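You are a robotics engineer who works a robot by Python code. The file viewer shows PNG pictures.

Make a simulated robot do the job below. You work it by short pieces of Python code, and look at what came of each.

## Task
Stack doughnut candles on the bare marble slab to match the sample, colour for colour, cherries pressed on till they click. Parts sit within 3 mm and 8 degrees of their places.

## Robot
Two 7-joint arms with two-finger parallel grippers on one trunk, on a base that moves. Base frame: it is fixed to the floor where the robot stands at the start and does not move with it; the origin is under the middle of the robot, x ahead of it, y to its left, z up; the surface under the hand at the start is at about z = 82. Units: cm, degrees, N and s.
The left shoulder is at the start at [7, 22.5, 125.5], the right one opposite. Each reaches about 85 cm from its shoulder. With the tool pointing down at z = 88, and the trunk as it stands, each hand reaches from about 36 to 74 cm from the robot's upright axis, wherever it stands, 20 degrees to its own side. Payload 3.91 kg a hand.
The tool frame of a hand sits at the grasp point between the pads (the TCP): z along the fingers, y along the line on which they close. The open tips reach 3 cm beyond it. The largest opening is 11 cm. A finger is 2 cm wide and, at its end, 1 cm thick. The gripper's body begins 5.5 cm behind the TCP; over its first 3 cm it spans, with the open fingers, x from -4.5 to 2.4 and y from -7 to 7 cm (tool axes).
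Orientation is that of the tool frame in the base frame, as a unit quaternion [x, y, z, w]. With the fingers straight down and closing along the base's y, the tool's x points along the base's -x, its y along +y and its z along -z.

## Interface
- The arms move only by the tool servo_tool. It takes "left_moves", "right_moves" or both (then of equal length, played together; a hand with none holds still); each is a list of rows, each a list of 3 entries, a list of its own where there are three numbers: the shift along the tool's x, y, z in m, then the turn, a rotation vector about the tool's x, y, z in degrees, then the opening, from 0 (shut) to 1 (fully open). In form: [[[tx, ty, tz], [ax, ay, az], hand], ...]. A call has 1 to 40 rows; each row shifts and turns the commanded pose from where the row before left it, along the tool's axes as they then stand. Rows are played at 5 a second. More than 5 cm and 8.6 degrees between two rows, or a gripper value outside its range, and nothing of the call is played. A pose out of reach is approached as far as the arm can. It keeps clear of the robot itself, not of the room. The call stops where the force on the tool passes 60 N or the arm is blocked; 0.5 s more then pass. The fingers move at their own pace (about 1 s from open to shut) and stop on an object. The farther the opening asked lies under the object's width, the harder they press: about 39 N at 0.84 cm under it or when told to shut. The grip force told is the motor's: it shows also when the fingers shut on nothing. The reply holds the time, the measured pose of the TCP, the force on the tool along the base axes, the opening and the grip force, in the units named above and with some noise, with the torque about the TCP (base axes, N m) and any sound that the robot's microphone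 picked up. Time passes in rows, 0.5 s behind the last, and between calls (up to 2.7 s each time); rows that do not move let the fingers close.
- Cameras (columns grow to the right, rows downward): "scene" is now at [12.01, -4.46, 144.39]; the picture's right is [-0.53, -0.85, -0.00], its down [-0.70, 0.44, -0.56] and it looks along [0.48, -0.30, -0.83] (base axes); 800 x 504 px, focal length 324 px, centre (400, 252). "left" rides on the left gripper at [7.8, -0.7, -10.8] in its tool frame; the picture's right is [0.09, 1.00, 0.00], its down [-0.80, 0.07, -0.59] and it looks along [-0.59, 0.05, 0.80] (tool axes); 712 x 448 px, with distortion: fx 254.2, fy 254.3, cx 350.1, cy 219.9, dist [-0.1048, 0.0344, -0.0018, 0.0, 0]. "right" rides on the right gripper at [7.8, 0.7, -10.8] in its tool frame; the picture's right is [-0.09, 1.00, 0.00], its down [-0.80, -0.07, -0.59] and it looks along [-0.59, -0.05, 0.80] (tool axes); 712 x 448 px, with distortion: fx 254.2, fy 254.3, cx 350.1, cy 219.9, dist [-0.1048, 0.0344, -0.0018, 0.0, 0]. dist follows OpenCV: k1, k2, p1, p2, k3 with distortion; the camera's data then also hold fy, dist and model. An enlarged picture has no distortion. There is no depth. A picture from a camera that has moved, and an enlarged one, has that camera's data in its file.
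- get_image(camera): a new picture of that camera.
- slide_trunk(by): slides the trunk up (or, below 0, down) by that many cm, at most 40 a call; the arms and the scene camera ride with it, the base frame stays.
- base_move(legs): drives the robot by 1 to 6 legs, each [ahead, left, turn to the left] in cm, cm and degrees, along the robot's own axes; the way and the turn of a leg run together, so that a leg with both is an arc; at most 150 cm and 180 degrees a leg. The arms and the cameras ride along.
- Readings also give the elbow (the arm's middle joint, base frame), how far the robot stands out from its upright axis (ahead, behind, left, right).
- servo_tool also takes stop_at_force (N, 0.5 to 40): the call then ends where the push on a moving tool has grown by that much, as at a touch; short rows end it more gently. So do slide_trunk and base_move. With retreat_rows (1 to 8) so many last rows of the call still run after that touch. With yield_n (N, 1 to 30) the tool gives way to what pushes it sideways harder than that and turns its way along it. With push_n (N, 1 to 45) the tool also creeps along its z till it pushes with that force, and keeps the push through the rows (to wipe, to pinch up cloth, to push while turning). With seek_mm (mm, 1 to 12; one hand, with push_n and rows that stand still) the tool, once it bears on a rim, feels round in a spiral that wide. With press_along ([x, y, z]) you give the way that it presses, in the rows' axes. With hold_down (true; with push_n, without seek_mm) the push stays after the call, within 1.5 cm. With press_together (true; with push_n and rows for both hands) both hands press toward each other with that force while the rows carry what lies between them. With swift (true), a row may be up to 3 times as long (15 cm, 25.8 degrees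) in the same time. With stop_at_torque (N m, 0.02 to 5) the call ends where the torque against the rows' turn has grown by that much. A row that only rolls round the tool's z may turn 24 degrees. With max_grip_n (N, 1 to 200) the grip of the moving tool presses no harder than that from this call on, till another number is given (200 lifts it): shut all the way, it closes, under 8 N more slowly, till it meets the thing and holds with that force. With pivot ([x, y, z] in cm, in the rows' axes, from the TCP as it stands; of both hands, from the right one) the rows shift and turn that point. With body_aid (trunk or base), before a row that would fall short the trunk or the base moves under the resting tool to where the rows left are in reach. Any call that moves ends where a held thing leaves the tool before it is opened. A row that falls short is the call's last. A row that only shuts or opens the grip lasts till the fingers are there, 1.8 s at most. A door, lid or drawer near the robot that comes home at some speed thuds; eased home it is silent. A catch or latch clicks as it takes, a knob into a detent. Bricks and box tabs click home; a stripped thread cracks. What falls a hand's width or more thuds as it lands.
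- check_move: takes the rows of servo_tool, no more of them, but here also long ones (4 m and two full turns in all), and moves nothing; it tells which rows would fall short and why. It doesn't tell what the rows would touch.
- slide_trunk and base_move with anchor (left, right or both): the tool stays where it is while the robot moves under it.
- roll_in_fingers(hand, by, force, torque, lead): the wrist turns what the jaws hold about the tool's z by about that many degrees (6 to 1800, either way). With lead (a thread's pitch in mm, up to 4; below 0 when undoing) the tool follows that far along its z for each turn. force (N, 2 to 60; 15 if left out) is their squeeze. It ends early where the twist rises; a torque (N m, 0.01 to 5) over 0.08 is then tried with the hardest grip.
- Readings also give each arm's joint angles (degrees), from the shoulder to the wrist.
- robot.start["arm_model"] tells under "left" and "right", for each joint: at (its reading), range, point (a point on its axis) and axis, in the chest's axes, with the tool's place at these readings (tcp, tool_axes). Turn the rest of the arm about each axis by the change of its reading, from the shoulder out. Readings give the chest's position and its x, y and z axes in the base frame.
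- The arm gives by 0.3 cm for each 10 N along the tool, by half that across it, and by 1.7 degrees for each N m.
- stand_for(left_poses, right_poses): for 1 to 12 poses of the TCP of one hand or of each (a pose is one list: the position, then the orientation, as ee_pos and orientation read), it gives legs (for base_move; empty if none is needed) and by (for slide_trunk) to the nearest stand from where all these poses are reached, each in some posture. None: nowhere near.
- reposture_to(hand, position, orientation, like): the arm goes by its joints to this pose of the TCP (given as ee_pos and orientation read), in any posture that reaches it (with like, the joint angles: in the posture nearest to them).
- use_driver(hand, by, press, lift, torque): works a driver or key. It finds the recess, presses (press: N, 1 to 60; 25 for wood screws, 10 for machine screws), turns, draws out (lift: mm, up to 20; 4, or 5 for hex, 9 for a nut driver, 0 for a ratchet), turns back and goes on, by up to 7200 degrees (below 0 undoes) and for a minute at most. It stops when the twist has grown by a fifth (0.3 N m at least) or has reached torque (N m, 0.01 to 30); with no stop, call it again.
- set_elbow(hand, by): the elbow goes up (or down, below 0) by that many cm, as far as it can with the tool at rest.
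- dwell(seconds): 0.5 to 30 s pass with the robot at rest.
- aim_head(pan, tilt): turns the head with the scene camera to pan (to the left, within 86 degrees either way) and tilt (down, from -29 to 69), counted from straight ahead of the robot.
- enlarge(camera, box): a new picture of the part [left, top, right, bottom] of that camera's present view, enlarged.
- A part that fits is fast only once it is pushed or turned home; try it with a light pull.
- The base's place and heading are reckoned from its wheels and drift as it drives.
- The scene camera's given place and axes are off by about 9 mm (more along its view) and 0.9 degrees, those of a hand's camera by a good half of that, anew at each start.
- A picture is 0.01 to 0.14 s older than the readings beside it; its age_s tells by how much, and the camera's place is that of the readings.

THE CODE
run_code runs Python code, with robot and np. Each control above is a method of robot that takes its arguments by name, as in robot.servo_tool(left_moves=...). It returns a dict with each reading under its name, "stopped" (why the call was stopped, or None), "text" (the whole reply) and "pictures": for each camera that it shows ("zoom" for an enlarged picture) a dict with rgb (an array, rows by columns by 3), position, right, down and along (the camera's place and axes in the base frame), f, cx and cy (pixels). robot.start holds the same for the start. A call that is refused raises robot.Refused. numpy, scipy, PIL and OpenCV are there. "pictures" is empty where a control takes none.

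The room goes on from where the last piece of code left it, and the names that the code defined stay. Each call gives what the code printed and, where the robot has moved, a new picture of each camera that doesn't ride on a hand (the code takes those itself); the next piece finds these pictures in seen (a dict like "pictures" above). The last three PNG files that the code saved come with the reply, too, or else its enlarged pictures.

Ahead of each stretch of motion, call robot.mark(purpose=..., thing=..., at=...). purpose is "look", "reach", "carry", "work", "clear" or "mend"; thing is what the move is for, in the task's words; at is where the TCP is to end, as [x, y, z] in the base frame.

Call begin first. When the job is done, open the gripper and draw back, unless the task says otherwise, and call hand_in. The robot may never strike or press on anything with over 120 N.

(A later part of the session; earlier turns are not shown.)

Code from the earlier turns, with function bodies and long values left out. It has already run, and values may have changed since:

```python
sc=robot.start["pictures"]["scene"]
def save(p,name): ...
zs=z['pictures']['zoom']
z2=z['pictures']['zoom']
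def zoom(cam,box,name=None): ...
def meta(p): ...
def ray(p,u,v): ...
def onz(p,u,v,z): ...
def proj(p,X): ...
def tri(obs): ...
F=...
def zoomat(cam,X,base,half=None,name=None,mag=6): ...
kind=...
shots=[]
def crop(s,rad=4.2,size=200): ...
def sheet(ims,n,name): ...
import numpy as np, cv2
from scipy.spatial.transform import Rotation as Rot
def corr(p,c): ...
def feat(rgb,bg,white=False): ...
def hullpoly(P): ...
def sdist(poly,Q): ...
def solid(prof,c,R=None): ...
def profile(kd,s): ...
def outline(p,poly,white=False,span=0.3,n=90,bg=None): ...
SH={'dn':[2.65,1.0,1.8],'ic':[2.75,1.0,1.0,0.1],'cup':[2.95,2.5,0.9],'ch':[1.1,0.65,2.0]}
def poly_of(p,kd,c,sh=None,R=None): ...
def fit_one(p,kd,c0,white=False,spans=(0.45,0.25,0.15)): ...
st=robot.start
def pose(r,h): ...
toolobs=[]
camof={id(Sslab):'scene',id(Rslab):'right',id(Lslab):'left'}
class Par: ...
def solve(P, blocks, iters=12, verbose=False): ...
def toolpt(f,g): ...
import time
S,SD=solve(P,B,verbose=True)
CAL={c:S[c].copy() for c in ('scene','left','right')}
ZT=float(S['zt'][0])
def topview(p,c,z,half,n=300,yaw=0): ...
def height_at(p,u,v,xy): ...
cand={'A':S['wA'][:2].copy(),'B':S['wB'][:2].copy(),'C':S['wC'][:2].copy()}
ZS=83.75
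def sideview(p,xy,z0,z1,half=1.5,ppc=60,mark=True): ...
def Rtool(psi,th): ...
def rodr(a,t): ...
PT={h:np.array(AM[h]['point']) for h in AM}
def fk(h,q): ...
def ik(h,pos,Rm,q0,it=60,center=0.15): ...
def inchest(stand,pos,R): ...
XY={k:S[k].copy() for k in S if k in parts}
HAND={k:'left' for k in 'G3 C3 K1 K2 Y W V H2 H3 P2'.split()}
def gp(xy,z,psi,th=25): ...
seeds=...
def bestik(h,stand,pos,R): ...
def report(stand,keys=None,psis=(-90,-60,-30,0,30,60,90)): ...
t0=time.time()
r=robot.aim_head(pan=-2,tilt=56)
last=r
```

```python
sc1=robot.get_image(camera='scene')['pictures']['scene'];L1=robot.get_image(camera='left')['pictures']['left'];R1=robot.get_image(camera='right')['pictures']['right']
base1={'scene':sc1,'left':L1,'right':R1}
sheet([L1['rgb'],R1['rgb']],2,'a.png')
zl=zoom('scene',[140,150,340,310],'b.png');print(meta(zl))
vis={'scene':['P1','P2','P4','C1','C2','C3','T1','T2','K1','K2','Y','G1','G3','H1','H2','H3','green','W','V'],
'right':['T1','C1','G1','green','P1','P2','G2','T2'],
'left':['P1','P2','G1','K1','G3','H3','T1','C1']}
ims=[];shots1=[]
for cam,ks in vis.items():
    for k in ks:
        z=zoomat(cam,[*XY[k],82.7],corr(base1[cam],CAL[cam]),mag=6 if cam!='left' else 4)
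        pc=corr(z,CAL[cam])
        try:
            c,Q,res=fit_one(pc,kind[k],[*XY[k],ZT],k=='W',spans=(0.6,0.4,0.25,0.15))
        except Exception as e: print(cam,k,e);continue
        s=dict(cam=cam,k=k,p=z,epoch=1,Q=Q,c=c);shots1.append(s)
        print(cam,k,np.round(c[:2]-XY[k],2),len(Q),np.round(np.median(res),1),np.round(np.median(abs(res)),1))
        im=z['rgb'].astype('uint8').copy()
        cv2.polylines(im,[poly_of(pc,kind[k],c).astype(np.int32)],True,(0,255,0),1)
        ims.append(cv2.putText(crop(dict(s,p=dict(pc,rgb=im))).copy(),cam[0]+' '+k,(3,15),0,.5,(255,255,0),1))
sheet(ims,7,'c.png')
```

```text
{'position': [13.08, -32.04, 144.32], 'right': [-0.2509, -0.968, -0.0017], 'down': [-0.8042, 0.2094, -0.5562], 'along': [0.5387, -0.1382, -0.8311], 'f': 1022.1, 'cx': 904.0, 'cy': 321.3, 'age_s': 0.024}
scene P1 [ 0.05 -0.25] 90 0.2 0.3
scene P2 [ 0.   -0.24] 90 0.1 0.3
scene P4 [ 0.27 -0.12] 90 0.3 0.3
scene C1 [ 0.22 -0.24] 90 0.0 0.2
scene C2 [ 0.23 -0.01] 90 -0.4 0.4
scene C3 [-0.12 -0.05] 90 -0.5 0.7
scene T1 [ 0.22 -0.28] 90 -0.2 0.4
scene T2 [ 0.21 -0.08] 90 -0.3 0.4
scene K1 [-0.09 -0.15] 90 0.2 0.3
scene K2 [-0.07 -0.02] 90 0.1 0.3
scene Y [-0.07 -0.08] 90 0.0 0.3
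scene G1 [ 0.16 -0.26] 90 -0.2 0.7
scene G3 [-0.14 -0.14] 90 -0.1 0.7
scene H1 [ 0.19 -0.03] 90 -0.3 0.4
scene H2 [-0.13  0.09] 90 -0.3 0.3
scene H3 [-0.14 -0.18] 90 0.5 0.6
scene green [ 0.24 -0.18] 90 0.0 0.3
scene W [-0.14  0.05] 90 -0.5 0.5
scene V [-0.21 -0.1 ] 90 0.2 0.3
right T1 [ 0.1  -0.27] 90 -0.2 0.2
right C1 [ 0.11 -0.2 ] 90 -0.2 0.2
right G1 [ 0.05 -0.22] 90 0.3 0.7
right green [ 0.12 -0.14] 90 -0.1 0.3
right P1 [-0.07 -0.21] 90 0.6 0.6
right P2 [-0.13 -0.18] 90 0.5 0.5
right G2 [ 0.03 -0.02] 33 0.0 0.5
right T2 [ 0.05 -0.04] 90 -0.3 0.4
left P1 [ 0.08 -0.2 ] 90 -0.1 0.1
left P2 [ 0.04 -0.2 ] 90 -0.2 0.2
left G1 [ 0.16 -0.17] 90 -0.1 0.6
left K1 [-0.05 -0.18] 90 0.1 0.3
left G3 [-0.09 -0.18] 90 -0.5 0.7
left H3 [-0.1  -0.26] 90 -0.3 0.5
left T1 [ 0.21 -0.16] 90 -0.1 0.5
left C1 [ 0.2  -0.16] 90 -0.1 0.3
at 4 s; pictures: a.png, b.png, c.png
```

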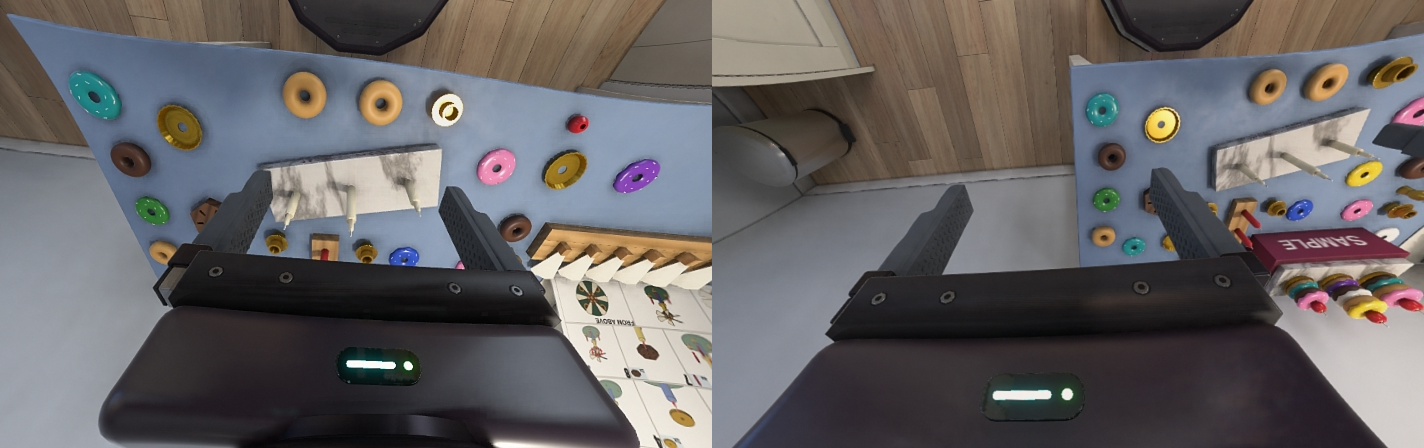

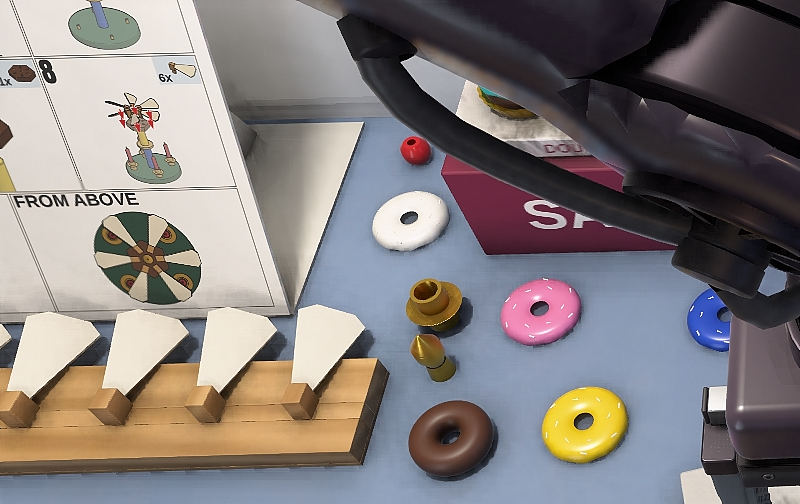

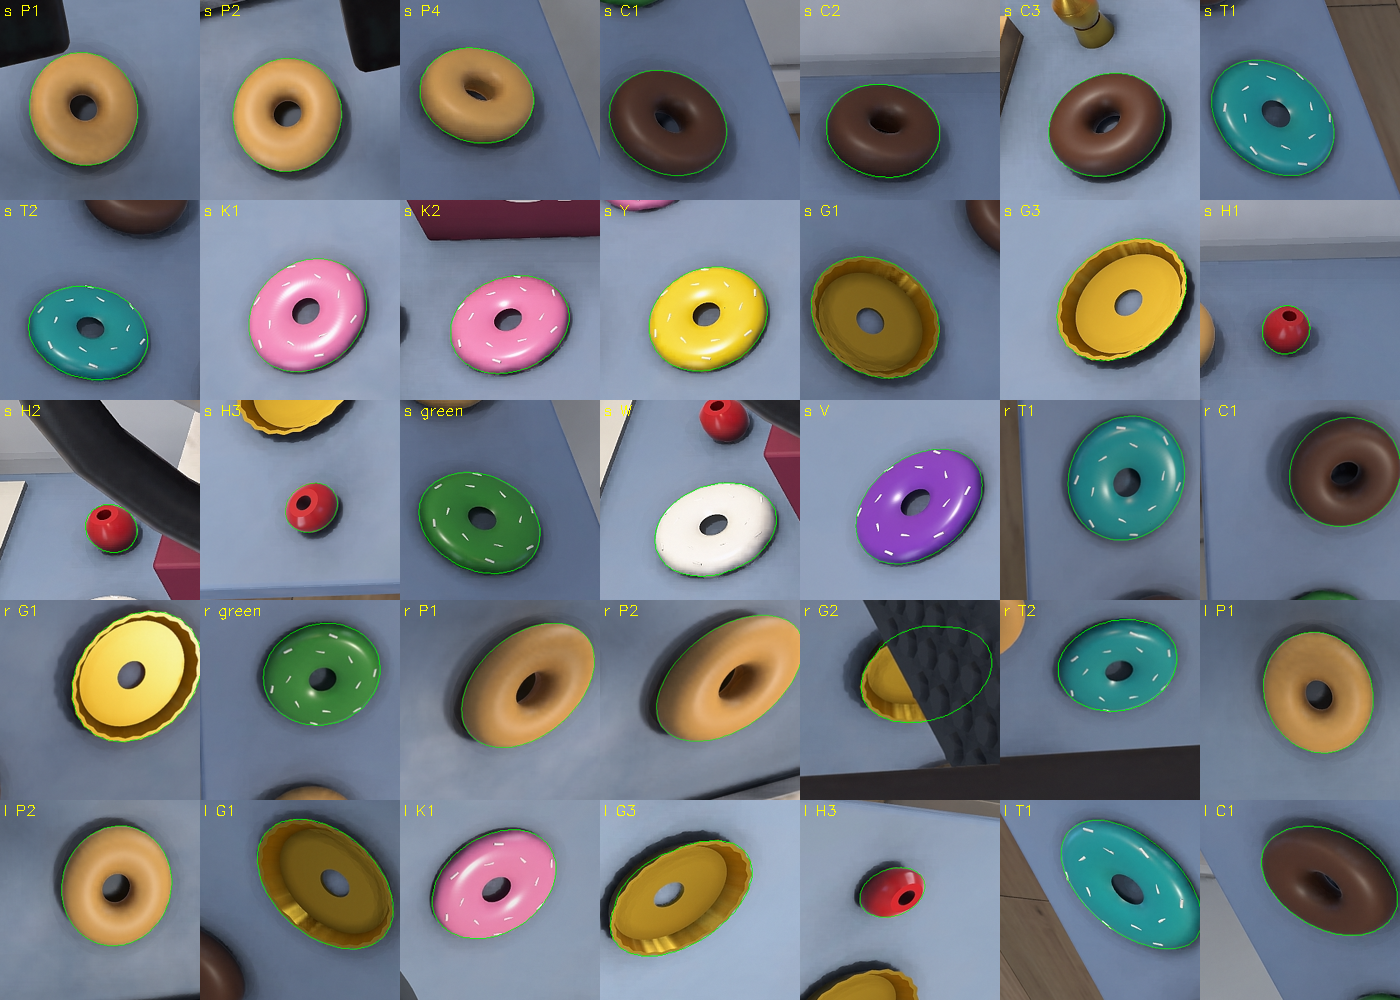

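```python
WZ={'A':91.9,'B':94.33,'C':91.9};wk={};ims=[]
for cam in ('left','right'):
    for c in 'ABC':
        X=[cand[c][0],cand[c][1]-0.15,WZ[c]]
        z=zoomat(cam,X,corr(base1[cam],CAL[cam]),mag=6);u,v=proj(corr(z,CAL[cam]),X);x0,y0=int(u)-40,int(v)-40
        z['o']=(x0,y0);wk[cam,c]=z
        ims.append(cv2.resize(z['rgb'][y0:y0+80,x0:x0+80].astype('uint8'),(400,400),interpolation=cv2.INTER_CUBIC))
sheet(ims,3,'a.png')
zl2=zoom('scene',[0,80,280,256],'b.png');print(meta(zl2))
zr2=zoom('right',[420,130,712,330],'c.png');print(meta(zr2))
```

```text
{'position': [13.08, -32.04, 144.32], 'right': [-0.2509, -0.968, -0.0017], 'down': [-0.8042, 0.2094, -0.5562], 'along': [0.5387, -0.1382, -0.8311], 'f': 927.1, 'cx': 1142.9, 'cy': 492.0, 'age_s': 0.024}
{'position': [11.37, -72.53, 127.17], 'right': [0.2994, 0.9541, 0.0018], 'down': [0.7682, -0.2423, 0.5926], 'along': [0.5659, -0.1761, -0.8055], 'f': 529.8, 'cx': -117.4, 'cy': 200.0, 'age_s': 0.041}
at 4 s; pictures: a.png, b.png, c.png
```

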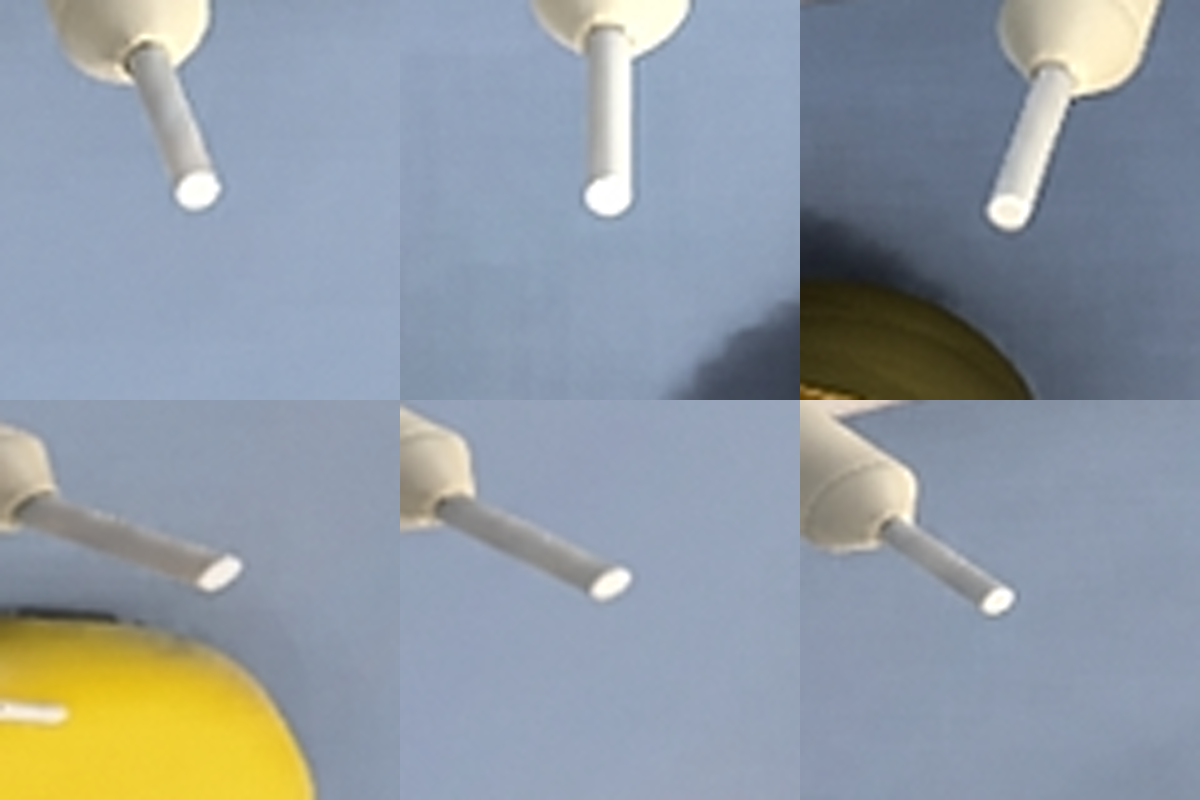

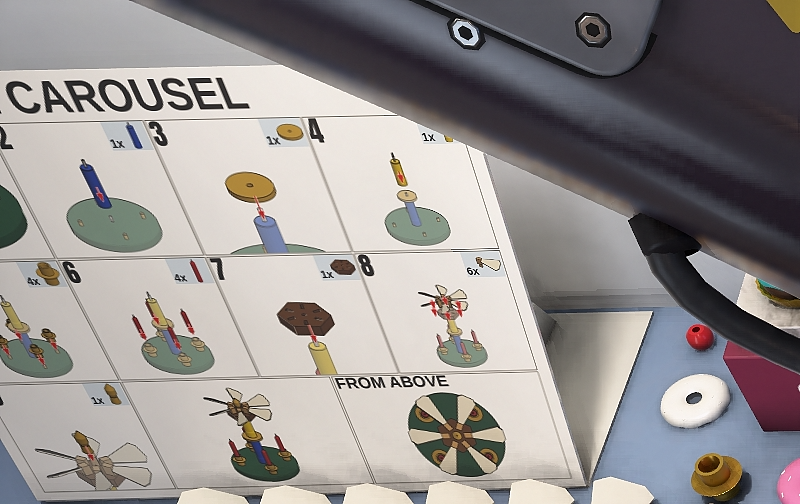

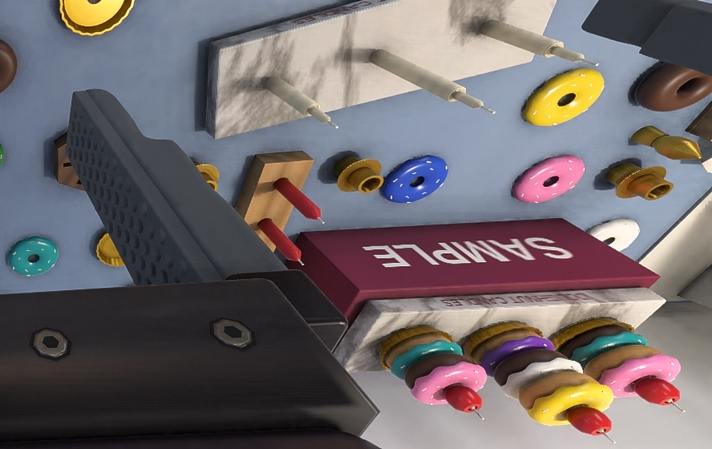

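```python
wobs=[]
for (cam,c),(u,v) in {('left','A'):(198,190),('left','B'):(208,195),('left','C'):(209,212),('right','A'):(220,173),('right','B'):(210,182),('right','C'):(196,199)}.items():
    z=wk[cam,c];wobs.append((cam,1,z,'w'+c,z['o'][0]+u/5,z['o'][1]+v/5))
for k,o in F.items():
    for p,u,v in o: wobs.append((camof[id(p)],0,p,k,u,v))
def drift(p,d):
    R=Rot.from_euler('z',d[2],degrees=True).as_matrix();q=dict(p);c=np.array([40,-38,0.])
    q['position']=R@(np.array(p['position'])-c)+c+[d[0],d[1],0]
    for k in ('right','down','along'): q[k]=R@np.array(p[k])
    return q
allshots=shots+shots1
def bundle(S_,verbose=False):
    P=Par()
    P.add('scene',S_['scene'],[.6,.6,1.5,.6,.6,.6],0);P.add('left',S_['left'],[.35,.35,.5,.35,.35,.35],0);P.add('right',S_['right'],[.35,.35,.5,.35,.35,.35],0)
    P.add('zt',S_['zt'],0.5,82);P.add('g',S_['g'],[.1,.03,.05,5,5,5,5],[.95,5.5,3,2.35,-6.3,4.5,2.5]);P.add('dr',S_.get('dr',np.zeros(3)),1,0)
    for kd in SH: P.add(kd,S_[kd],0.3)
    for k in sorted({s['k'] for s in allshots}): P.add(k,S_[k])
    for k in F: P.add(k,S_[k])
    for e in sorted({(s['cam'],s['epoch']) for s in allshots}|{(o[0],o[1]) for o in wobs}): P.add(e,S_.get(e,np.zeros(6)),[.035]*3+[.06]*3,0)
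    def cam_(p,c,n,d,ep):
        q=corr(p,c+n);return drift(q,d) if ep==0 else q
    B=[]
    for s in allshots:
        B.append(([s['cam'],(s['cam'],s['epoch']),'dr',s['k'],kind[s['k']],'zt'],(lambda c,n,d,xy,sh,zt,s=s:sdist(poly_of(cam_(s['p'],c,n,d,s['epoch']),kind[s['k']],[*xy,zt[0]],sh),s['Q'])/s.get('sig',1.0)),0.08))
    for cam,ep,p,k,u,v in wobs:
        B.append(([cam,(cam,ep),'dr',k],(lambda c,n,d,X,p=p,u=u,v=v,ep=ep,k=k:(proj(cam_(p,c,n,d,ep),X)-[u,v])/(0.8 if k[0]=='w' else 2.5)),1))
    for cam,p,(t,R),f,u,v in toolobs:
        B.append(([cam,'g'],(lambda c,g,p=p,t=t,R=R,f=f,u=u,v=v:(proj(corr(p,c),t+R.apply(toolpt(f,g)))-[u,v])/(3 if cam!='scene' else 5)),1))
    B.append((['wA','wB','wC'],lambda a,b,c:np.r_[(a[2]-c[2])/.02,((a+c)/2-b)[:2]/.02],1))
    return solve(P,B,verbose=verbose)+(B,)
S,SD,B=bundle(S,True)
for k in S: print(k,np.round(S[k],2),np.round(SD[k],2))
def adopt():
    global ZT
    for c in CAL: CAL[c]=S[c].copy()
    ZT=float(S['zt'][0])
    for kd in SH: SH[kd]=list(S[kd])
    for k in XY:
        if k in S: XY[k]=S[k].copy()
    for c in 'ABC': cand[c]=S['w'+c][:2].copy();WZ[c]=S['w'+c][2]
adopt()
zlc=corr(zl,CAL['scene']);zl2c=corr(zl2,CAL['scene']);sc1c=corr(sc1,CAL['scene']);scd=drift(corr(sc,CAL['scene']),S['dr'])
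print('board foot',onz(zlc,294,314,ZT),onz(zlc,364,123,ZT),onz(zlc,0,320,ZT))
print('board top',tri([(scd,200,105),(sc1c,155,101)]))
print('board edge',[ (z,np.round(onz(zl2c,487,145,z),1)) for z in (95,100,105)])
print('rack',onz(zlc,362,464,ZT),onz(zlc,390,372,ZT),onz(zlc,0,474,ZT))
print('holder',onz(zlc,436,322,ZT),'fin',onz(zlc,442,372,ZT),height_at(zlc,417,335,onz(zlc,442,372,ZT)),height_at(zlc,426,287,onz(zlc,436,322,ZT)))
print('blade',[ (z,np.round(onz(zlc,367,327,z),1)) for z in (84,86,88)])
z2c=drift(corr(z2,CAL['scene']),S['dr'])
for (u,v),(u2,v2) in zip([(241,196),(222,164),(203,134),(185,106)],[(249,153),(226,119),(206,89),(187,61)]):
    b=onz(z2c,u,v,ZT+2);print('red',np.round(b,1),np.round(height_at(z2c,u2,v2,b),1))
for k,(u,v) in dict(h1=(216,437),h2=(180,215),h3=(314,183),hexa=(411,181)).items(): XY[k]=onz(z2c,u,v,ZT+(1.8 if k!='hexa' else 2))[:2];print(k,XY[k])
print('red rack',[np.round(onz(z2c,u,v,ZT),1) for u,v in [(231,227),(270,215)]])
```

```text
0 5284.7 0.3295
1 433.6 0.0199
2 236.7 0.0543
3 226.1 0.0469
4 222.9 0.0431
5 221.1 0.0423
6 219.7 0.0301
7 218.7 0.0191
8 218.2 0.0151
9 217.8 0.0069
10 217.6 0.0043
11 217.6 0.0023
scene [-0.05  1.24  2.28  0.38  0.24  0.45] [0.06 0.06 0.09 0.06 0.06 0.07]
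left [-0.43 -0.15 -0.46  0.32 -0.33 -0.48] [0.02 0.04 0.09 0.08 0.06 0.06]
right [ 0.34 -0.04  0.65  0.5  -0.29 -0.08] [0.02 0.04 0.09 0.06 0.06 0.06]
zt [81.94] [0.11]
g [ 0.95  5.52  2.99  2.31 -6.31  4.55  2.5 ] [0.02 0.03 0.05 0.05 0.08 0.04 0.03]
dr [ 0.01 -0.13  0.32] [0.05 0.05 0.05]
dn [2.6  0.49 1.67] [0.01 0.06 0.07]
ic [2.8  0.95 0.82 0.01] [0.01 0.21 0.09 0.04]
cup [2.99 2.33 0.81] [0.01 0.04 0.04]
ch [1.1  0.9  1.38] [0.01 0.03 0.07]
C1 [ 31.26 -69.16] [0.06 0.04]
C2 [ 62.49 -74.33] [0.1  0.07]
C3 [ 50.87 -11.58] [0.09 0.07]
G1 [ 28.19 -59.55] [0.06 0.03]
G2 [ 55.82 -58.74] [0.08 0.05]
G3 [40.84 -6.49] [0.09 0.07]
H1 [ 64.15 -63.63] [0.1  0.06]
H2 [77.91 -9.32] [0.13 0.09]
H3 [33.95 -7.31] [0.08 0.06]
K1 [ 39.36 -16.97] [0.08 0.05]
K2 [ 60.05 -17.69] [0.1  0.07]
P1 [ 26.77 -42.13] [0.06 0.03]
P2 [ 28.81 -33.2 ] [0.06 0.04]
P3 [ 65.36 -57.68] [0.1  0.07]
P4 [ 49.1  -74.56] [0.08 0.06]
T1 [ 22.92 -68.95] [0.06 0.04]
T2 [ 55.01 -68.41] [0.09 0.06]
V [43.4   5.54] [0.1  0.08]
W [71.15 -8.71] [0.12 0.09]
Y [ 50.08 -19.9 ] [0.08 0.06]
blue [ 56.11 -30.38] [0.09 0.06]
green [ 40.4 -72. ] [0.07 0.05]
wA [ 39.54 -30.1   91.78] [0.07 0.04 0.1 ]
wB [ 39.53 -38.11  94.2 ] [0.06 0.04 0.1 ]
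wC [ 39.52 -46.11  91.78] [0.06 0.04 0.1 ]
sFL [ 35.11 -25.64  83.62] [0.09 0.08 0.16]
sBL [ 44.04 -25.75  83.48] [0.28 0.26 0.46]
sFR [ 35.06 -50.47  83.74] [0.14 0.16 0.32]
sBR [ 43.97 -50.57  83.6 ] [0.11 0.13 0.17]
('left', 0) [ 0.01  0.    0.03 -0.03  0.02  0.03] [0.03 0.03 0.03 0.05 0.05 0.05]
('left', 1) [-0.01  0.02 -0.03  0.03 -0.01 -0.05] [0.03 0.03 0.03 0.05 0.05 0.05]
('right', 0) [-0.01 -0.02 -0.01  0.04  0.04 -0.02] [0.03 0.03 0.03 0.05 0.05 0.05]
('right', 1) [ 0.    0.    0.   -0.02 -0.03  0.02] [0.03 0.03 0.03 0.05 0.05 0.05]
('scene', 0) [-0.    0.    0.   -0.01 -0.02 -0.01] [0.03 0.03 0.03 0.04 0.04 0.05]
('scene', 1) [-0.01  0.01  0.   -0.   -0.    0.01] [0.03 0.03 0.03 0.04 0.04 0.05]
board foot [64.50998096 -0.66693814 81.93589226] [82.95456734 -4.9655287  81.93589226] [69.4254306  19.4797524  81.93589226]
board top (array([ 77.62712103,  -3.95106614, 109.01850442]), [0.05, 0.05])
board edge [(95, array([91.2,  2.8, 95. ])), (100, array([ 82.9,  -0.9, 100. ])), (105, array([ 74.5,  -4.7, 105. ]))]
rack [50.94386335 -5.68419473 81.93589226] [57.70455251 -7.34056229 81.93589226] [56.2857373  16.82491337 81.93589226]
holder [ 61.1553156  -10.43212434  81.93589226] fin [ 56.77345644 -10.78462192  81.93589226] [ 56.81132026 -10.86235808  86.45365579] [ 61.44546072 -11.09871618  85.51602598]
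blade [(84, array([60.3, -6.6, 84. ])), (86, array([58.7, -7.5, 86. ])), (88, array([57.1, -8.4, 88. ]))]
red [ 50.8 -43.8  83.9] [ 50.8 -43.8  90.1]
red [ 55.7 -45.   83.9] [ 55.8 -44.8  90.2]
red [ 60.6 -46.   83.9] [ 60.7 -45.8  90.2]
red [ 65.5 -47.   83.9] [ 65.6 -46.8  90.2]
h1 [ 30.23559504 -25.40305407]
h2 [ 52.23758363 -37.03155836]
h3 [ 48.25870022 -51.68978762]
hexa [ 42.79715422 -60.44058033]
red rack [array([ 49.2, -41.6,  81.9]), array([ 48.3, -46.1,  81.9])]
at 4 s; pictures: none, as the robot has not moved
```

```python
zg=zoom('scene',[300,195,520,365]);zgc=corr(zg,CAL['scene'])
def planeview(p,t,R,axis,val,r1,r2,ppc=30):
    a=np.arange(r1[0],r1[1],1/ppc);b=np.arange(r2[0],r2[1],1/ppc);Bq,A=np.meshgrid(b,a,indexing='ij')
    X=np.stack([np.full_like(A,val),A,Bq] if axis=='x' else ([A,np.full_like(A,val),Bq] if axis=='y' else [Bq,A,np.full_like(A,val)]),-1)
    uv=proj(p,t+R.apply(X.reshape(-1,3))).reshape(*A.shape,2).astype('float32')-0.5
    im=cv2.remap(p['rgb'].astype('uint8'),uv[...,0],uv[...,1],cv2.INTER_CUBIC);im=np.clip(255*(im/255.)**0.6,0,255).astype('uint8')
    for k in range(int(r1[0]),int(r1[1])+1):
        x=int((k-r1[0])*ppc);cv2.line(im,(x,0),(x,10),(255,0,0),1);cv2.putText(im,str(k),(x-6,22),0,.35,(255,0,0),1)
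    for k in range(int(r2[0]),int(r2[1])+1):
        y=int((k-r2[0])*ppc);cv2.line(im,(0,y),(10,y),(255,0,0),1);cv2.putText(im,str(k),(12,y+4),0,.35,(255,0,0),1)
    return im
t,R=pose(last,'left')
a=planeview(zgc,t,R,'x',2.3,(-10,10),(-24,4));b=planeview(zgc,t,R,'x',0,(-10,10),(-24,4))
sheet([a,b],2,'a.png')
save(zg,'b.png')
t,R=pose(st,'right');sc0c=corr(sc,CAL['scene'])
a=planeview(sc0c,t,R,'y',6,(-8,12),(-24,4));b=planeview(sc0c,t,R,'y',0,(-8,12),(-24,4))
sheet([a,b],2,'c.png')
```

```text
at 4 s; pictures: a.png, b.png, c.png
```

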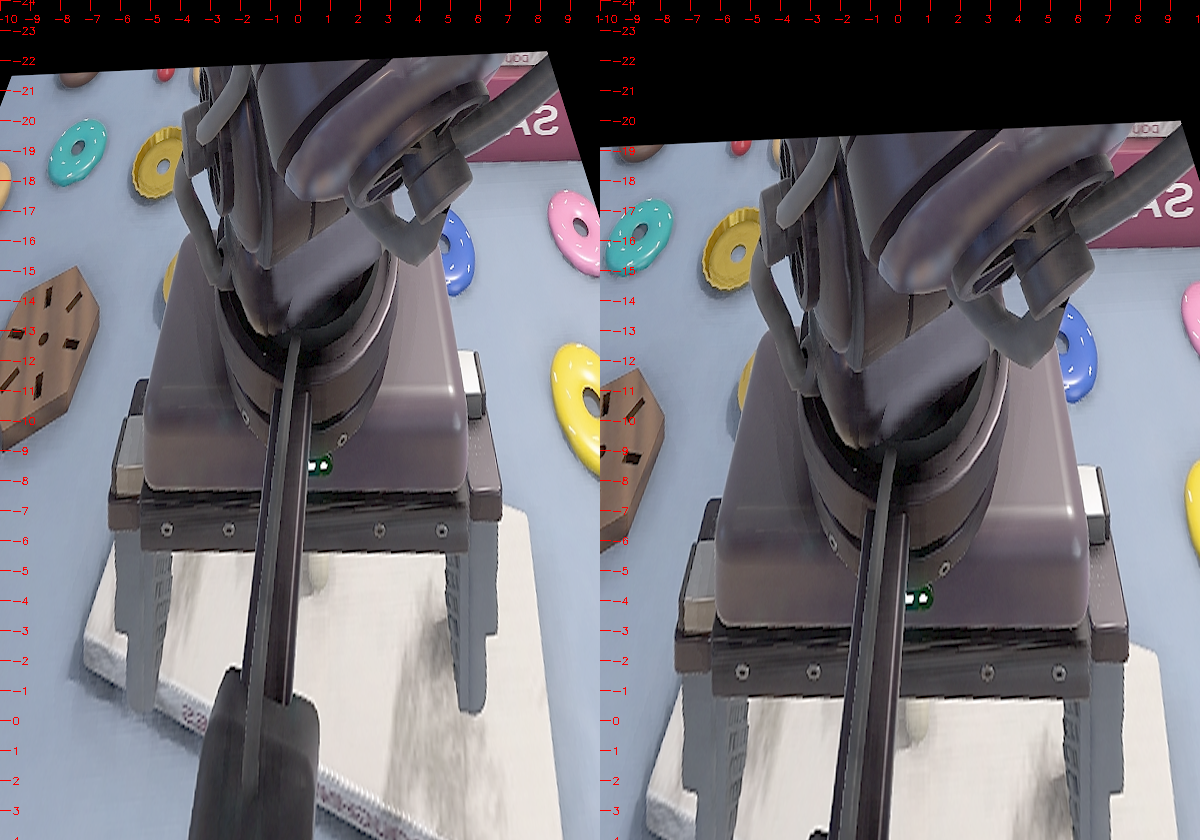

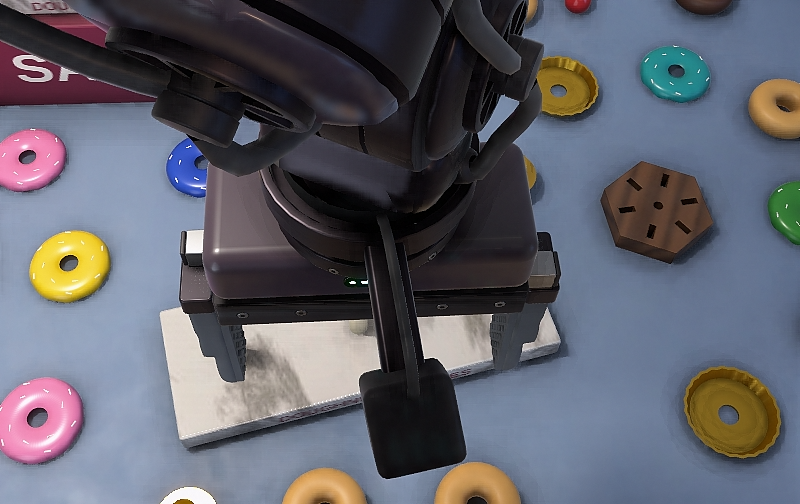

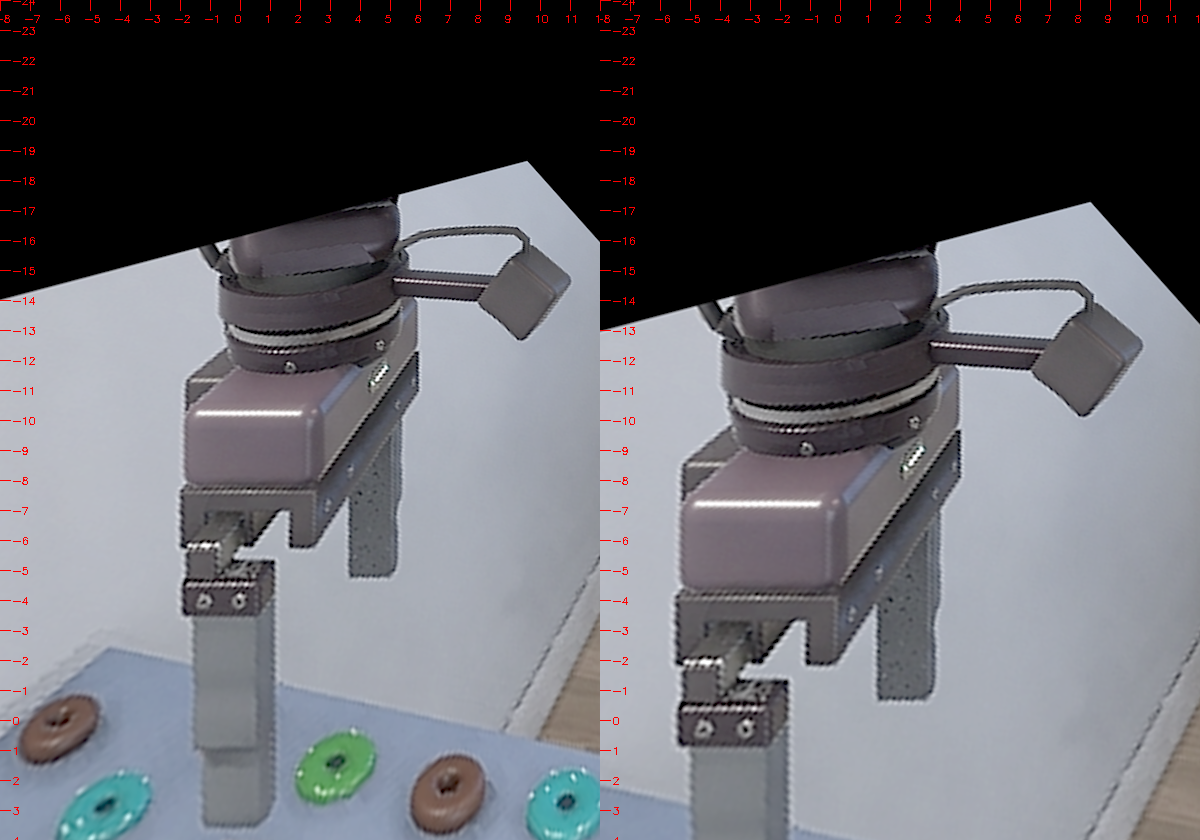

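```python
src=r'''
TA=np.radians(-13.2);UU=np.array([np.cos(TA),np.sin(TA)]);VV=np.array([-np.sin(TA),np.cos(TA)])
def sd_box(P,c,R,half):
    q=np.abs((P-c)@R)-half
    return np.linalg.norm(np.maximum(q,0),axis=1)+np.minimum(q.max(1),0)
def sd_cyl(P,xy,r,z1):
    a=np.linalg.norm(P[:,:2]-xy[:2],axis=1)-r;b=P[:,2]-z1
    return np.hypot(np.maximum(a,0),np.maximum(b,0))+np.minimum(np.maximum(a,b),0)
RT=Rot.from_euler('z',TA).as_matrix()
def tbox(xy,du,dv,z0,z1):
    c=np.array(xy[:2])+UU*np.mean(du)+VV*np.mean(dv)
    return ('b',np.array([*c,(z0+z1)/2]),RT,np.array([abs(du[1]-du[0]),abs(dv[1]-dv[0]),z1-z0])/2)
RAD={'dn':2.6,'ic':2.8,'cup':3.0,'ch':1.1};HGT={'dn':2.2,'ic':1.15,'cup':1.0,'ch':2.0}
def obstacles(skip=()):
    O={}
    O['sbox']=tbox(SBOX,(0,11),(-27,0),ZT,ZT+8.9);O['sslab']=tbox(SBOX,(1,10),(-26,-1),ZT,ZT+10.7)
    for i,(hh,v) in enumerate(((5.2,-5.5),(7.7,-13.5),(5.2,-21.5))):
        c=np.array(SBOX[:2])+UU*5.5+VV*v;O['ss%d'%i]=('c',c,3.0,ZT+10.7+hh);O['sw%d'%i]=('c',c,1.1,ZT+13.7+hh)
    a=np.array([64.5,-0.67,ZT]);b=np.array([77.6,-3.95,109.0]);e=(b-a)/np.linalg.norm(b-a);v3=np.array([*VV,0]);v3-=e*(v3@e);v3/=np.linalg.norm(v3);n=np.cross(v3,e)
    O['board']=('b',(a+b)/2+v3*21+n*0.3,np.stack([n,v3,e],1),np.array([0.4,21,np.linalg.norm(b-a)/2]))
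    O['plate']=tbox(a,(0,19),(0,42),ZT,ZT+0.5);O['strut']=tbox(a,(6,19),(4,42),ZT,ZT+12)
    O['rack']=tbox([50.9,-5.7],(0,7),(0,33),ZT,ZT+2);O['blades']=tbox([50.9,-5.7],(1.5,9.5),(0,33),ZT,ZT+6)
    O['rrack']=tbox([49.2,-41.6],(0,21),(-4.7,0),ZT,ZT+2)
    for i,c in enumerate([(50.8,-43.8),(55.7,-44.9),(60.6,-45.9),(65.5,-46.9)]): O['red%d'%i]=('c',np.array(c),0.6,90.3)
    for k in ('h1','h2','h3'): O[k]=('c',XY[k],2.0,ZT+3.7)
    O['h4']=('c',np.array([61.4,-10.8]),2.1,ZT+3.7);O['fin']=('c',np.array([56.8,-10.8]),1.0,ZT+4.6);O['hexa']=('c',XY['hexa'],4.3,ZT+2.2)
    O['wall']=tbox([82.95,-4.97],(1,5),(-120,80),0,200)
    O['slab']=('b',np.array([*cand['B'],(ZT+ZS)/2]),np.eye(3),np.array([4.5,12.5,(ZS-ZT)/2]))
    for c in 'ABC':
        O['stem'+c]=('c',cand[c],0.6,WZ[c]-2.8);O['neck'+c]=('c',cand[c],0.3,WZ[c]-0.9);O['wick'+c]=('c',cand[c],0.1,WZ[c])
        for k,z in STACK[c]: O[k]=('c',cand[c],RAD[kind[k]]-(0.15 if kind[k]=='ic' else 0),z+HGT[kind[k]]-(0.1 if kind[k]=='ic' else 0))
    for k in list(HAND)+['blue','green']:
        if k not in O: O[k]=('c',XY[k],RAD[kind[k]],ZT+HGT[kind[k]])
    return {k:v for k,v in O.items() if k not in skip}
def boxpts(x,y,z,s=0.7):
    g=[np.linspace(a,b,max(2,int(np.ceil(abs(b-a)/s))+1)) for a,b in (x,y,z)]
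    I=np.stack(np.meshgrid(*[np.arange(len(a)) for a in g],indexing='ij'),-1).reshape(-1,3)
    m=((I==0)|(I==np.array([len(a)-1 for a in g]))).any(1);I=I[m]
    return np.stack([g[i][I[:,i]] for i in range(3)],1)
def cylpts(r,z0,z1):
    a=np.linspace(0,2*np.pi,24,endpoint=False);return np.array([[r*np.cos(t),r*np.sin(t),z] for t in a for z in np.arange(z0,z1+.01,1.5)])
BODY={h:np.vstack([boxpts((-4.5,2.4),(-5.5,5.5),(-10.6,-5.5),0.6),cylpts(3.6,-14,-10),cylpts(5.5,-24,-15),boxpts((6.4,10.4),(s*.7-2,s*.7+2),(-14.5,-10)),boxpts((3,7),(-1,1),(-14,-11.7))]) for h,s in (('left',-1),('right',1))}
FING=np.vstack([boxpts((-1,1),(0,1),(0.7,3),0.5),boxpts((-1.2,1.2),(0,1.55),(-5.5,0.7),0.5)])
def handpts(h,w): 
    f=FING+[0,w/2,0];return np.vstack([BODY[h],f,f*[1,-1,1]])
def clearance(P,O):
    out={}
    lo,hi=P.min(0),P.max(0)
    for k,o in O.items():
        if o[0]=='c':
            if np.linalg.norm(np.maximum(np.maximum(lo[:2]-o[1][:2],o[1][:2]-hi[:2]),0))-o[2]>4 or lo[2]-o[3]>4: continue
            out[k]=sd_cyl(P,*o[1:]).min()
        else: out[k]=sd_box(P,*o[1:]).min()
    return out
TILT=25.
def graspose(xy,zlow,psi,f,th=TILT):
    t=np.radians(th);p=np.radians(psi)
    return np.array([xy[0]-f*np.cos(p),xy[1]-f*np.sin(p),zlow+3*np.cos(t)+0.95*np.sin(t)])
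GF={'dn':0.9,'ic':0.62,'cup':1.0,'ch':0.85};GD={'dn':0.4,'ic':0.1,'cup':0.2,'ch':0.35};GW={'dn':6.8,'ic':7.0,'cup':7.5,'ch':4.0}
def cur(h):
    t,R=pose(last,h);return t,R,last[h+'_width']
def psith(R):
    M=R.as_matrix();y=M[:,1];return np.degrees(np.arctan2(y[0],-y[1])),np.degrees(np.arcsin(M[2,0]))
def smooth(a): a=np.clip(a,0,1);return a*a*(3-2*a)
def rounded(pts,rad):
    pts=[np.array(p,float) for p in pts];out=[pts[0]]
    rad=np.broadcast_to(rad,max(len(pts)-2,1))
    for i in range(1,len(pts)-1):
        a,b,c=pts[i-1:i+2];la,lc=np.linalg.norm(a-b),np.linalg.norm(c-b)
        ra=min(rad[i-1],la*(0.5 if i>1 else 0.95));rc=min(rad[i-1],lc*(0.5 if i<len(pts)-2 else 0.95))
        p0=b+(a-b)/max(la,1e-6)*ra;p2=b+(c-b)/max(lc,1e-6)*rc
        out+=[(1-t)**2*p0+2*t*(1-t)*b+t*t*p2 for t in np.linspace(0,1,14)]
    out.append(pts[-1]);out=np.array(out);s=np.r_[0,np.cumsum(np.linalg.norm(np.diff(out,axis=0),axis=1))]
    return out,s
def plan(start,pts,psi1,w1,rad=5,turn=(0.15,0.9),opn=(0.2,0.8),vmax=4.2,acc=1.1,n=None,psi0=None,th1=TILT,wrow=None):
    t0,R0,w0=start;p0,th0=psith(R0)
    if psi0 is not None: p0=p0+360*round((psi0-p0)/360)
    Rerr=Rtool(p0,th0).inv()*R0
    Pp,s=rounded([t0]+list(pts),rad);Lg=s[-1]
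    def build(N):
        tt=(np.arange(N)+0.5)/N;ramp=min(0.5,max(vmax/acc,1)/N)
        v=np.minimum(1,np.minimum(tt,1-tt)/ramp);u=np.cumsum(v)/v.sum();out=[]
        for ui in u:
            pos=np.array([np.interp(ui*Lg,s,Pp[:,j]) for j in range(3)]);a=np.clip((ui-turn[0])/(turn[1]-turn[0]),0,1);a=0.5*a+0.5*smooth(a)
            R=Rtool(p0+(psi1-p0)*a,th0+(th1-th0)*a)*Rot.from_rotvec(Rerr.as_rotvec()*(1-a))
            out.append((pos,R,w0+(w1-w0)*smooth((ui-opn[0])/(opn[1]-opn[0]))))
        return out
    if n: return build(n)
    for N in range(2,80):
        out=build(N);pr=[(t0,R0,w0)]+out
        d=[np.linalg.norm(b[0]-a[0]) for a,b in zip(pr,pr[1:])];an=[np.degrees((a[1].inv()*b[1]).magnitude()) for a,b in zip(pr,pr[1:])]
        if max(d)<=vmax and max(an)<=8.3 and max(abs(np.diff([0]+d+[0])))<=acc*1.05: return out
    raise Exception('too long')
def torows(start,traj,shut=False):
    rows=[];t,R=start[:2]
    for p,Rn,w in traj:
        rows.append([[float(x) for x in R.inv().apply(p-t)/100],[float(x) for x in np.degrees((R.inv()*Rn).as_rotvec())],0.0 if shut else float(np.clip(w/11,0,1))]);t,R=p,Rn
    return rows
def heldpts(k,psi_th=None):
    kd=kind[k];R=Rtool(0,TILT);tcp=graspose([0,0],GD[kd],0,GF[kd])
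    P=solid([[RAD[kd],0],[RAD[kd],HGT[kd]],[RAD[kd]*.65,0],[RAD[kd]*.35,0]],[0,0,0])[::2]
    return R.inv().apply(P-tcp)
def pathclear(h,start,traj,skip=(),held=None,top=4):
    O=obstacles(tuple(skip)+((held,) if held else ()));res={};pr=[start]+list(traj)
    for i,(a,b) in enumerate(zip(pr,pr[1:])):
        m=max(1,int(np.ceil(np.linalg.norm(b[0]-a[0])/1.2)))
        for j in range(1,m+1):
            f=j/m;p=a[0]+(b[0]-a[0])*f;R=a[1]*Rot.from_rotvec((a[1].inv()*b[1]).as_rotvec()*f)
            P=handpts(h,a[2]+(b[2]-a[2])*f)
            if held: P=np.vstack([P,heldpts(held)])
            for k,d in clearance(p+R.apply(P),O).items():
                if d<res.get(k,(99,))[0]: res[k]=(round(float(d),2),i)
    return sorted(res.items(),key=lambda kv:kv[1][0])[:top]
def armcaps(h,t,R,elbow):
    w=t+R.apply([0,0,-19]);cp=np.array(last['chest position'])+np.array(last['chest axes']).T@PT[h][1]
    return [(cp,elbow,6),(elbow,w,5.5),(w,t+R.apply([0,0,-6]),6.5),(t+R.apply([0,0,-6]),t+R.apply([0,0,1]),4),(t+R.apply([8.4,0,-12]),t+R.apply([3,0,-13]),2.8)]
def capdist(A,B):
    u=np.linspace(0,1,12)[:,None];best=99
    for a0,a1,ra in A:
        for b0,b1,rb in B:
            best=min(best,np.linalg.norm((a0+(a1-a0)*u)[:,None]-(b0+(b1-b0)*u)[None],axis=2).min()-ra-rb)
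    return best
def armgap(h,traj):
    o='left' if h=='right' else 'right';Bc=armcaps(o,*pose(last,o),np.array(last[o+'_elbow']));e=np.array(last[h+'_elbow'])
    return round(min(capdist(armcaps(h,p,R,e)[2:],Bc) for p,R,w in traj),1)
def brief(r,h):
    t,R=pose(r,h);print(h,'t',r['clock'],'pos',t,'psi/th',np.round(psith(R),1),'w',r[h+'_width'],'grip',r[h+'_gripper_force'],'F',r[h+'_force'],'M',r[h+'_moment'],'q',np.round(r[h+'_joint angles']).astype(int).tolist(),'stopped',r['stopped'],'chest z',r['chest position'][2])
    known=('clock','left_','right_','trunk travel','robot x','stands out','chest','head pan')
    for l in r['text'].split('\n'):
        if not l.startswith(known): print('   >>',l)
def go(h,rows,**kw):
    global last
    r=robot.servo_tool(**{h+'_moves':rows},**kw);last=r;brief(r,h);return r
def fl(v): return [round(float(x),2) for x in v]
'''
open('mot.py','w').write(src);exec(src)
STACK={c:[] for c in 'ABC'};ZS=WZ['A']-8.12
zsd=drift(corr(zs,CAL['scene']),S['dr']);SBOX=onz(zlc,486,255,ZT);print(SBOX,onz(zsd,217,482,ZT),ZS)
stand=(*last['chest position'][:2],-12.4,125.4)
for k in HAND:
    h=HAND[k];kd=kind[k];O=obstacles((k,));row=[]
    for psi in (-60,-45,-30,-20,-13,-5,0,10,20,30,45,60):
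        p=graspose(XY[k],ZT+GD[kd],psi,GF[kd]);R=Rtool(psi,TILT)
        cl=min(min(clearance(p+[0,0,dz]+R.apply(handpts(h,GW[kd])),O).values()) for dz in (0,3))
        b=bestik(h,stand,p,R);row.append('%4.1f/%2d'%(min(cl,9),-1 if b is None else b[2]))
    print(k.ljust(2),' '.join(row))
```

```text
[ 66.37972193 -14.07723267  81.93589226] [ 66.51276239 -14.08037361  81.93589226] 83.66430519754334
G3  0.4/20  1.4/16  2.5/13  2.9/12  3.0/11  2.8/11  2.6/11  2.4/12  2.6/14  3.0/ 9  2.4/ 3  1.2/ 3
C3 -0.1/36  0.0/32  0.6/30  0.7/29  0.8/28  0.9/28  1.1/29  1.1/22  1.3/15  1.5/10  2.3/ 7  1.4/ 6
K1  4.2/16  3.2/14  2.6/12  2.6/12  2.7/13  3.0/14  3.0/15  2.8/ 8  2.9/ 7  3.3/ 7  3.6/ 7  2.6/ 7
K2  0.9/38 -0.0/38 -0.4/37 -0.2/35 -0.1/32 -0.2/29 -0.2/27  0.2/22  0.5/17  1.1/13  0.6/ 9  0.3/ 6
Y   2.5/35  1.4/33  0.6/31  0.5/31  0.6/29  0.8/24  0.9/20  1.0/14  1.1/11  1.4/ 9  2.4/ 7  3.2/ 7
W  -0.4/38 -0.4/38 -0.4/38  0.1/37  0.7/36  0.3/35 -0.1/33 -0.8/30 -1.4/27 -2.1/23 -2.5/17 -2.1/16
V   5.5/35  6.2/30  7.1/26  7.8/24  4.5/22  4.3/21  4.2/21  4.3/20  4.5/20  5.0/20  5.2/23  4.9/ 9
H2 -1.1/ 4 -0.4/19 -0.4/29 -0.4/34 -0.2/36  0.4/35  0.0/34 -0.8/32 -1.4/28 -1.8/22 -1.3/21 -1.2/ 5
H3  0.7/10  0.9/ 7  1.4/ 4  1.9/ 3  2.2/ 3  2.5/ 2  2.7/ 2  2.8/ 3  2.4/ 5  2.1/ 1  1.3/ 2  0.8/ 3
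P2  1.6/14  0.7/15  0.5/15  0.9/16  1.0/17  0.9/16  1.0/13  1.4/ 8  1.6/ 4  2.2/ 3  2.2/ 3  1.8/ 3
G1  3.5/ 5  3.1/ 6  3.1/11  2.7/ 9  2.6/ 9  2.6/ 9  2.6/ 9  2.4/10  2.2/12  2.0/13  2.0/17  2.6/21
G2  2.3/10  2.9/16  2.2/22  2.0/27  2.1/30  2.2/32  2.0/34  1.7/36  1.7/37  2.1/37  3.0/37  2.8/37
P1  2.4/ 7  1.6/ 8  1.3/14  1.6/12  1.8/11  2.0/10  2.0/ 9  2.0/10  2.4/ 8  2.9/ 9  3.9/10  3.8/12
P3  0.5/23  1.1/27  0.4/27  0.5/29  0.6/31  0.5/33  0.4/34  0.4/36  0.6/37  1.1/37  1.5/32  1.1/17
P4  1.3/17  1.3/24  1.2/31  1.2/35  1.5/37  1.8/39  2.1/39  2.8/40  3.1/39  2.4/38  1.7/36  1.6/29
C1  1.4/10  2.0/21  3.1/19  2.8/18  2.5/19  2.3/19  2.3/20  2.5/22  2.7/24  2.5/27  1.9/32  1.3/29
C2  1.0/27  0.7/28  0.6/32  0.7/34  0.8/35  0.4/36  0.3/37  0.1/37  0.0/34  0.1/27  0.5/13  0.1/-1
T1  1.2/12  2.1/ 9  3.1/ 9  3.1/ 9  3.0/10  3.1/11  3.2/12  3.5/14  3.6/16  3.0/18  1.9/22  1.1/25
T2  1.2/15  1.0/22  0.7/28  0.8/32  1.0/34  1.5/36  1.8/37  2.0/38  2.0/38  2.2/38  2.0/37  1.8/34
H1  0.4/28  0.1/25  0.1/28  0.1/31  0.4/33  0.4/35  0.4/35  0.2/36  0.3/37  0.5/37  1.2/30  0.9/13
at 4 s; pictures: none, as the robot has not moved
```

```python
PSI=dict(G3=-20,G1=20,G2=0,P1=30,C3=10,P2=20,V=0,T1=20,T2=10,C1=10,P4=0,C2=-13,W=-11,K1=-5,K2=30,P3=30,Y=20,H1=45,H3=-20,H2=-5)
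for k,psi in PSI.items():
    h=HAND[k];kd=kind[k];p=graspose(XY[k],ZT+GD[kd],psi,GF[kd]);R=Rtool(psi,TILT)
    print(k,psi,[(a,round(b,1)) for a,b in sorted(clearance(p+R.apply(handpts(h,GW[kd])),obstacles((k,))).items(),key=lambda kv:kv[1])[:3]])
def hoverpose(k,dz=5): kd=kind[k];return graspose(XY[k],ZT+GD[kd]+dz,PSI[k],GF[kd])
sl=cur('left');sr=cur('right')
pl=hoverpose('G3');pr_=hoverpose('G1')
tl=plan(sl,[[pl[0]-2,pl[1]-3,103],pl],360+PSI['G3'],GW['cup'],rad=12,turn=(0.0,0.97),psi0=167)
tr=plan(sr,[[pr_[0],pr_[1]-2,104],pr_],360+PSI['G1'],GW['cup'],rad=12,turn=(0.0,0.97),psi0=167)
print(len(tl),len(tr));N=max(len(tl),len(tr))
tl=plan(sl,[[pl[0]-2,pl[1]-3,103],pl],360+PSI['G3'],GW['cup'],rad=12,turn=(0.0,0.97),psi0=167,n=N)
tr=plan(sr,[[pr_[0],pr_[1]-2,104],pr_],360+PSI['G1'],GW['cup'],rad=12,turn=(0.0,0.97),psi0=167,n=N)
print(pathclear('left',sl,tl),pathclear('right',sr,tr))
```

```text
G3 -20 [('K1', np.float64(2.9)), ('H3', np.float64(3.1)), ('V', np.float64(4.2))]
G1 20 [('C1', np.float64(2.2)), ('T1', np.float64(3.9)), ('slab', np.float64(8.4))]
G2 0 [('T2', np.float64(2.0)), ('h3', np.float64(2.7)), ('hexa', np.float64(4.4))]
P1 30 [('P2', np.float64(2.9)), ('slab', np.float64(5.0)), ('G1', np.float64(9.2))]
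C3 10 [('Y', np.float64(1.1)), ('rack', np.float64(1.2)), ('blades', np.float64(1.4))]
P2 20 [('P1', np.float64(1.6)), ('h1', np.float64(1.7)), ('slab', np.float64(3.5))]
V 0 [('G3', np.float64(4.2)), ('rack', np.float64(7.3)), ('blades', np.float64(8.8))]
T1 20 [('C1', np.float64(3.6)), ('G1', np.float64(4.1)), ('slab', np.float64(18.2))]
T2 10 [('G2', np.float64(2.0)), ('P4', np.float64(2.6)), ('C2', np.float64(2.9))]
C1 10 [('G1', np.float64(2.5)), ('T1', np.float64(4.1)), ('green', np.float64(4.4))]
P4 0 [('T2', np.float64(2.1)), ('green', np.float64(4.4)), ('C1', np.float64(9.1))]
C2 -13 [('wall', np.float64(0.8)), ('T2', np.float64(4.3)), ('H1', np.float64(4.8))]
W -11 [('sbox', np.float64(0.7)), ('board', np.float64(0.8)), ('sslab', np.float64(1.7))]
K1 -5 [('G3', np.float64(3.0)), ('h1', np.float64(3.2)), ('slab', np.float64(3.7))]
K2 30 [('h4', np.float64(1.1)), ('sbox', np.float64(1.1)), ('fin', np.float64(1.5))]
P3 30 [('wall', np.float64(1.1)), ('H1', np.float64(1.3)), ('rrack', np.float64(3.2))]
Y 20 [('C3', np.float64(1.1)), ('wickA', np.float64(4.3)), ('neckA', np.float64(4.4))]
H1 45 [('P3', np.float64(1.2)), ('wall', np.float64(1.3)), ('G2', np.float64(3.1))]
H3 -20 [('G3', np.float64(1.9)), ('K1', np.float64(5.4)), ('V', np.float64(9.9))]
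H2 -5 [('wall', np.float64(0.4)), ('sbox', np.float64(0.7)), ('board', np.float64(0.8))]
31 37
[('H3', (5.5, 36)), ('C3', (8.58, 36)), ('rack', (8.85, 36)), ('blades', (9.39, 36))] [('C1', (4.05, 36)), ('slab', (9.44, 36)), ('rrack', (22.52, 36)), ('sbox', (34.77, 28))]
at 4 s; pictures: none, as the robot has not moved
```

```python
rl,rr=torows(sl,tl),torows(sr,tr)
c=robot.check_move(left_moves=rl,right_moves=rr);print(c)
```

```text
{'stopped': None, 'text': 'right hand would fall short: row 20, 21, 22, 23, 24, 25, 26, 27, 28, 29, 30 (row 20: joint 4, 5 at its end (1 is at the shoulder); short by 0.6 cm and 6.0 degrees; another posture of the arm reaches the last pose; with body_aid the robot looks for a place from which the rows are in reach)', 'right hand would fall short': 'row 20, 21, 22, 23, 24, 25, 26, 27, 28, 29, 30 (row 20: joint 4, 5 at its end (1 is at the shoulder); short by 0.6 cm and 6.0 degrees; another posture of the arm reaches the last pose; with body_aid the robot looks for a place from which the rows are in reach)', 'pictures': {}}
at 4 s; pictures: scene
```

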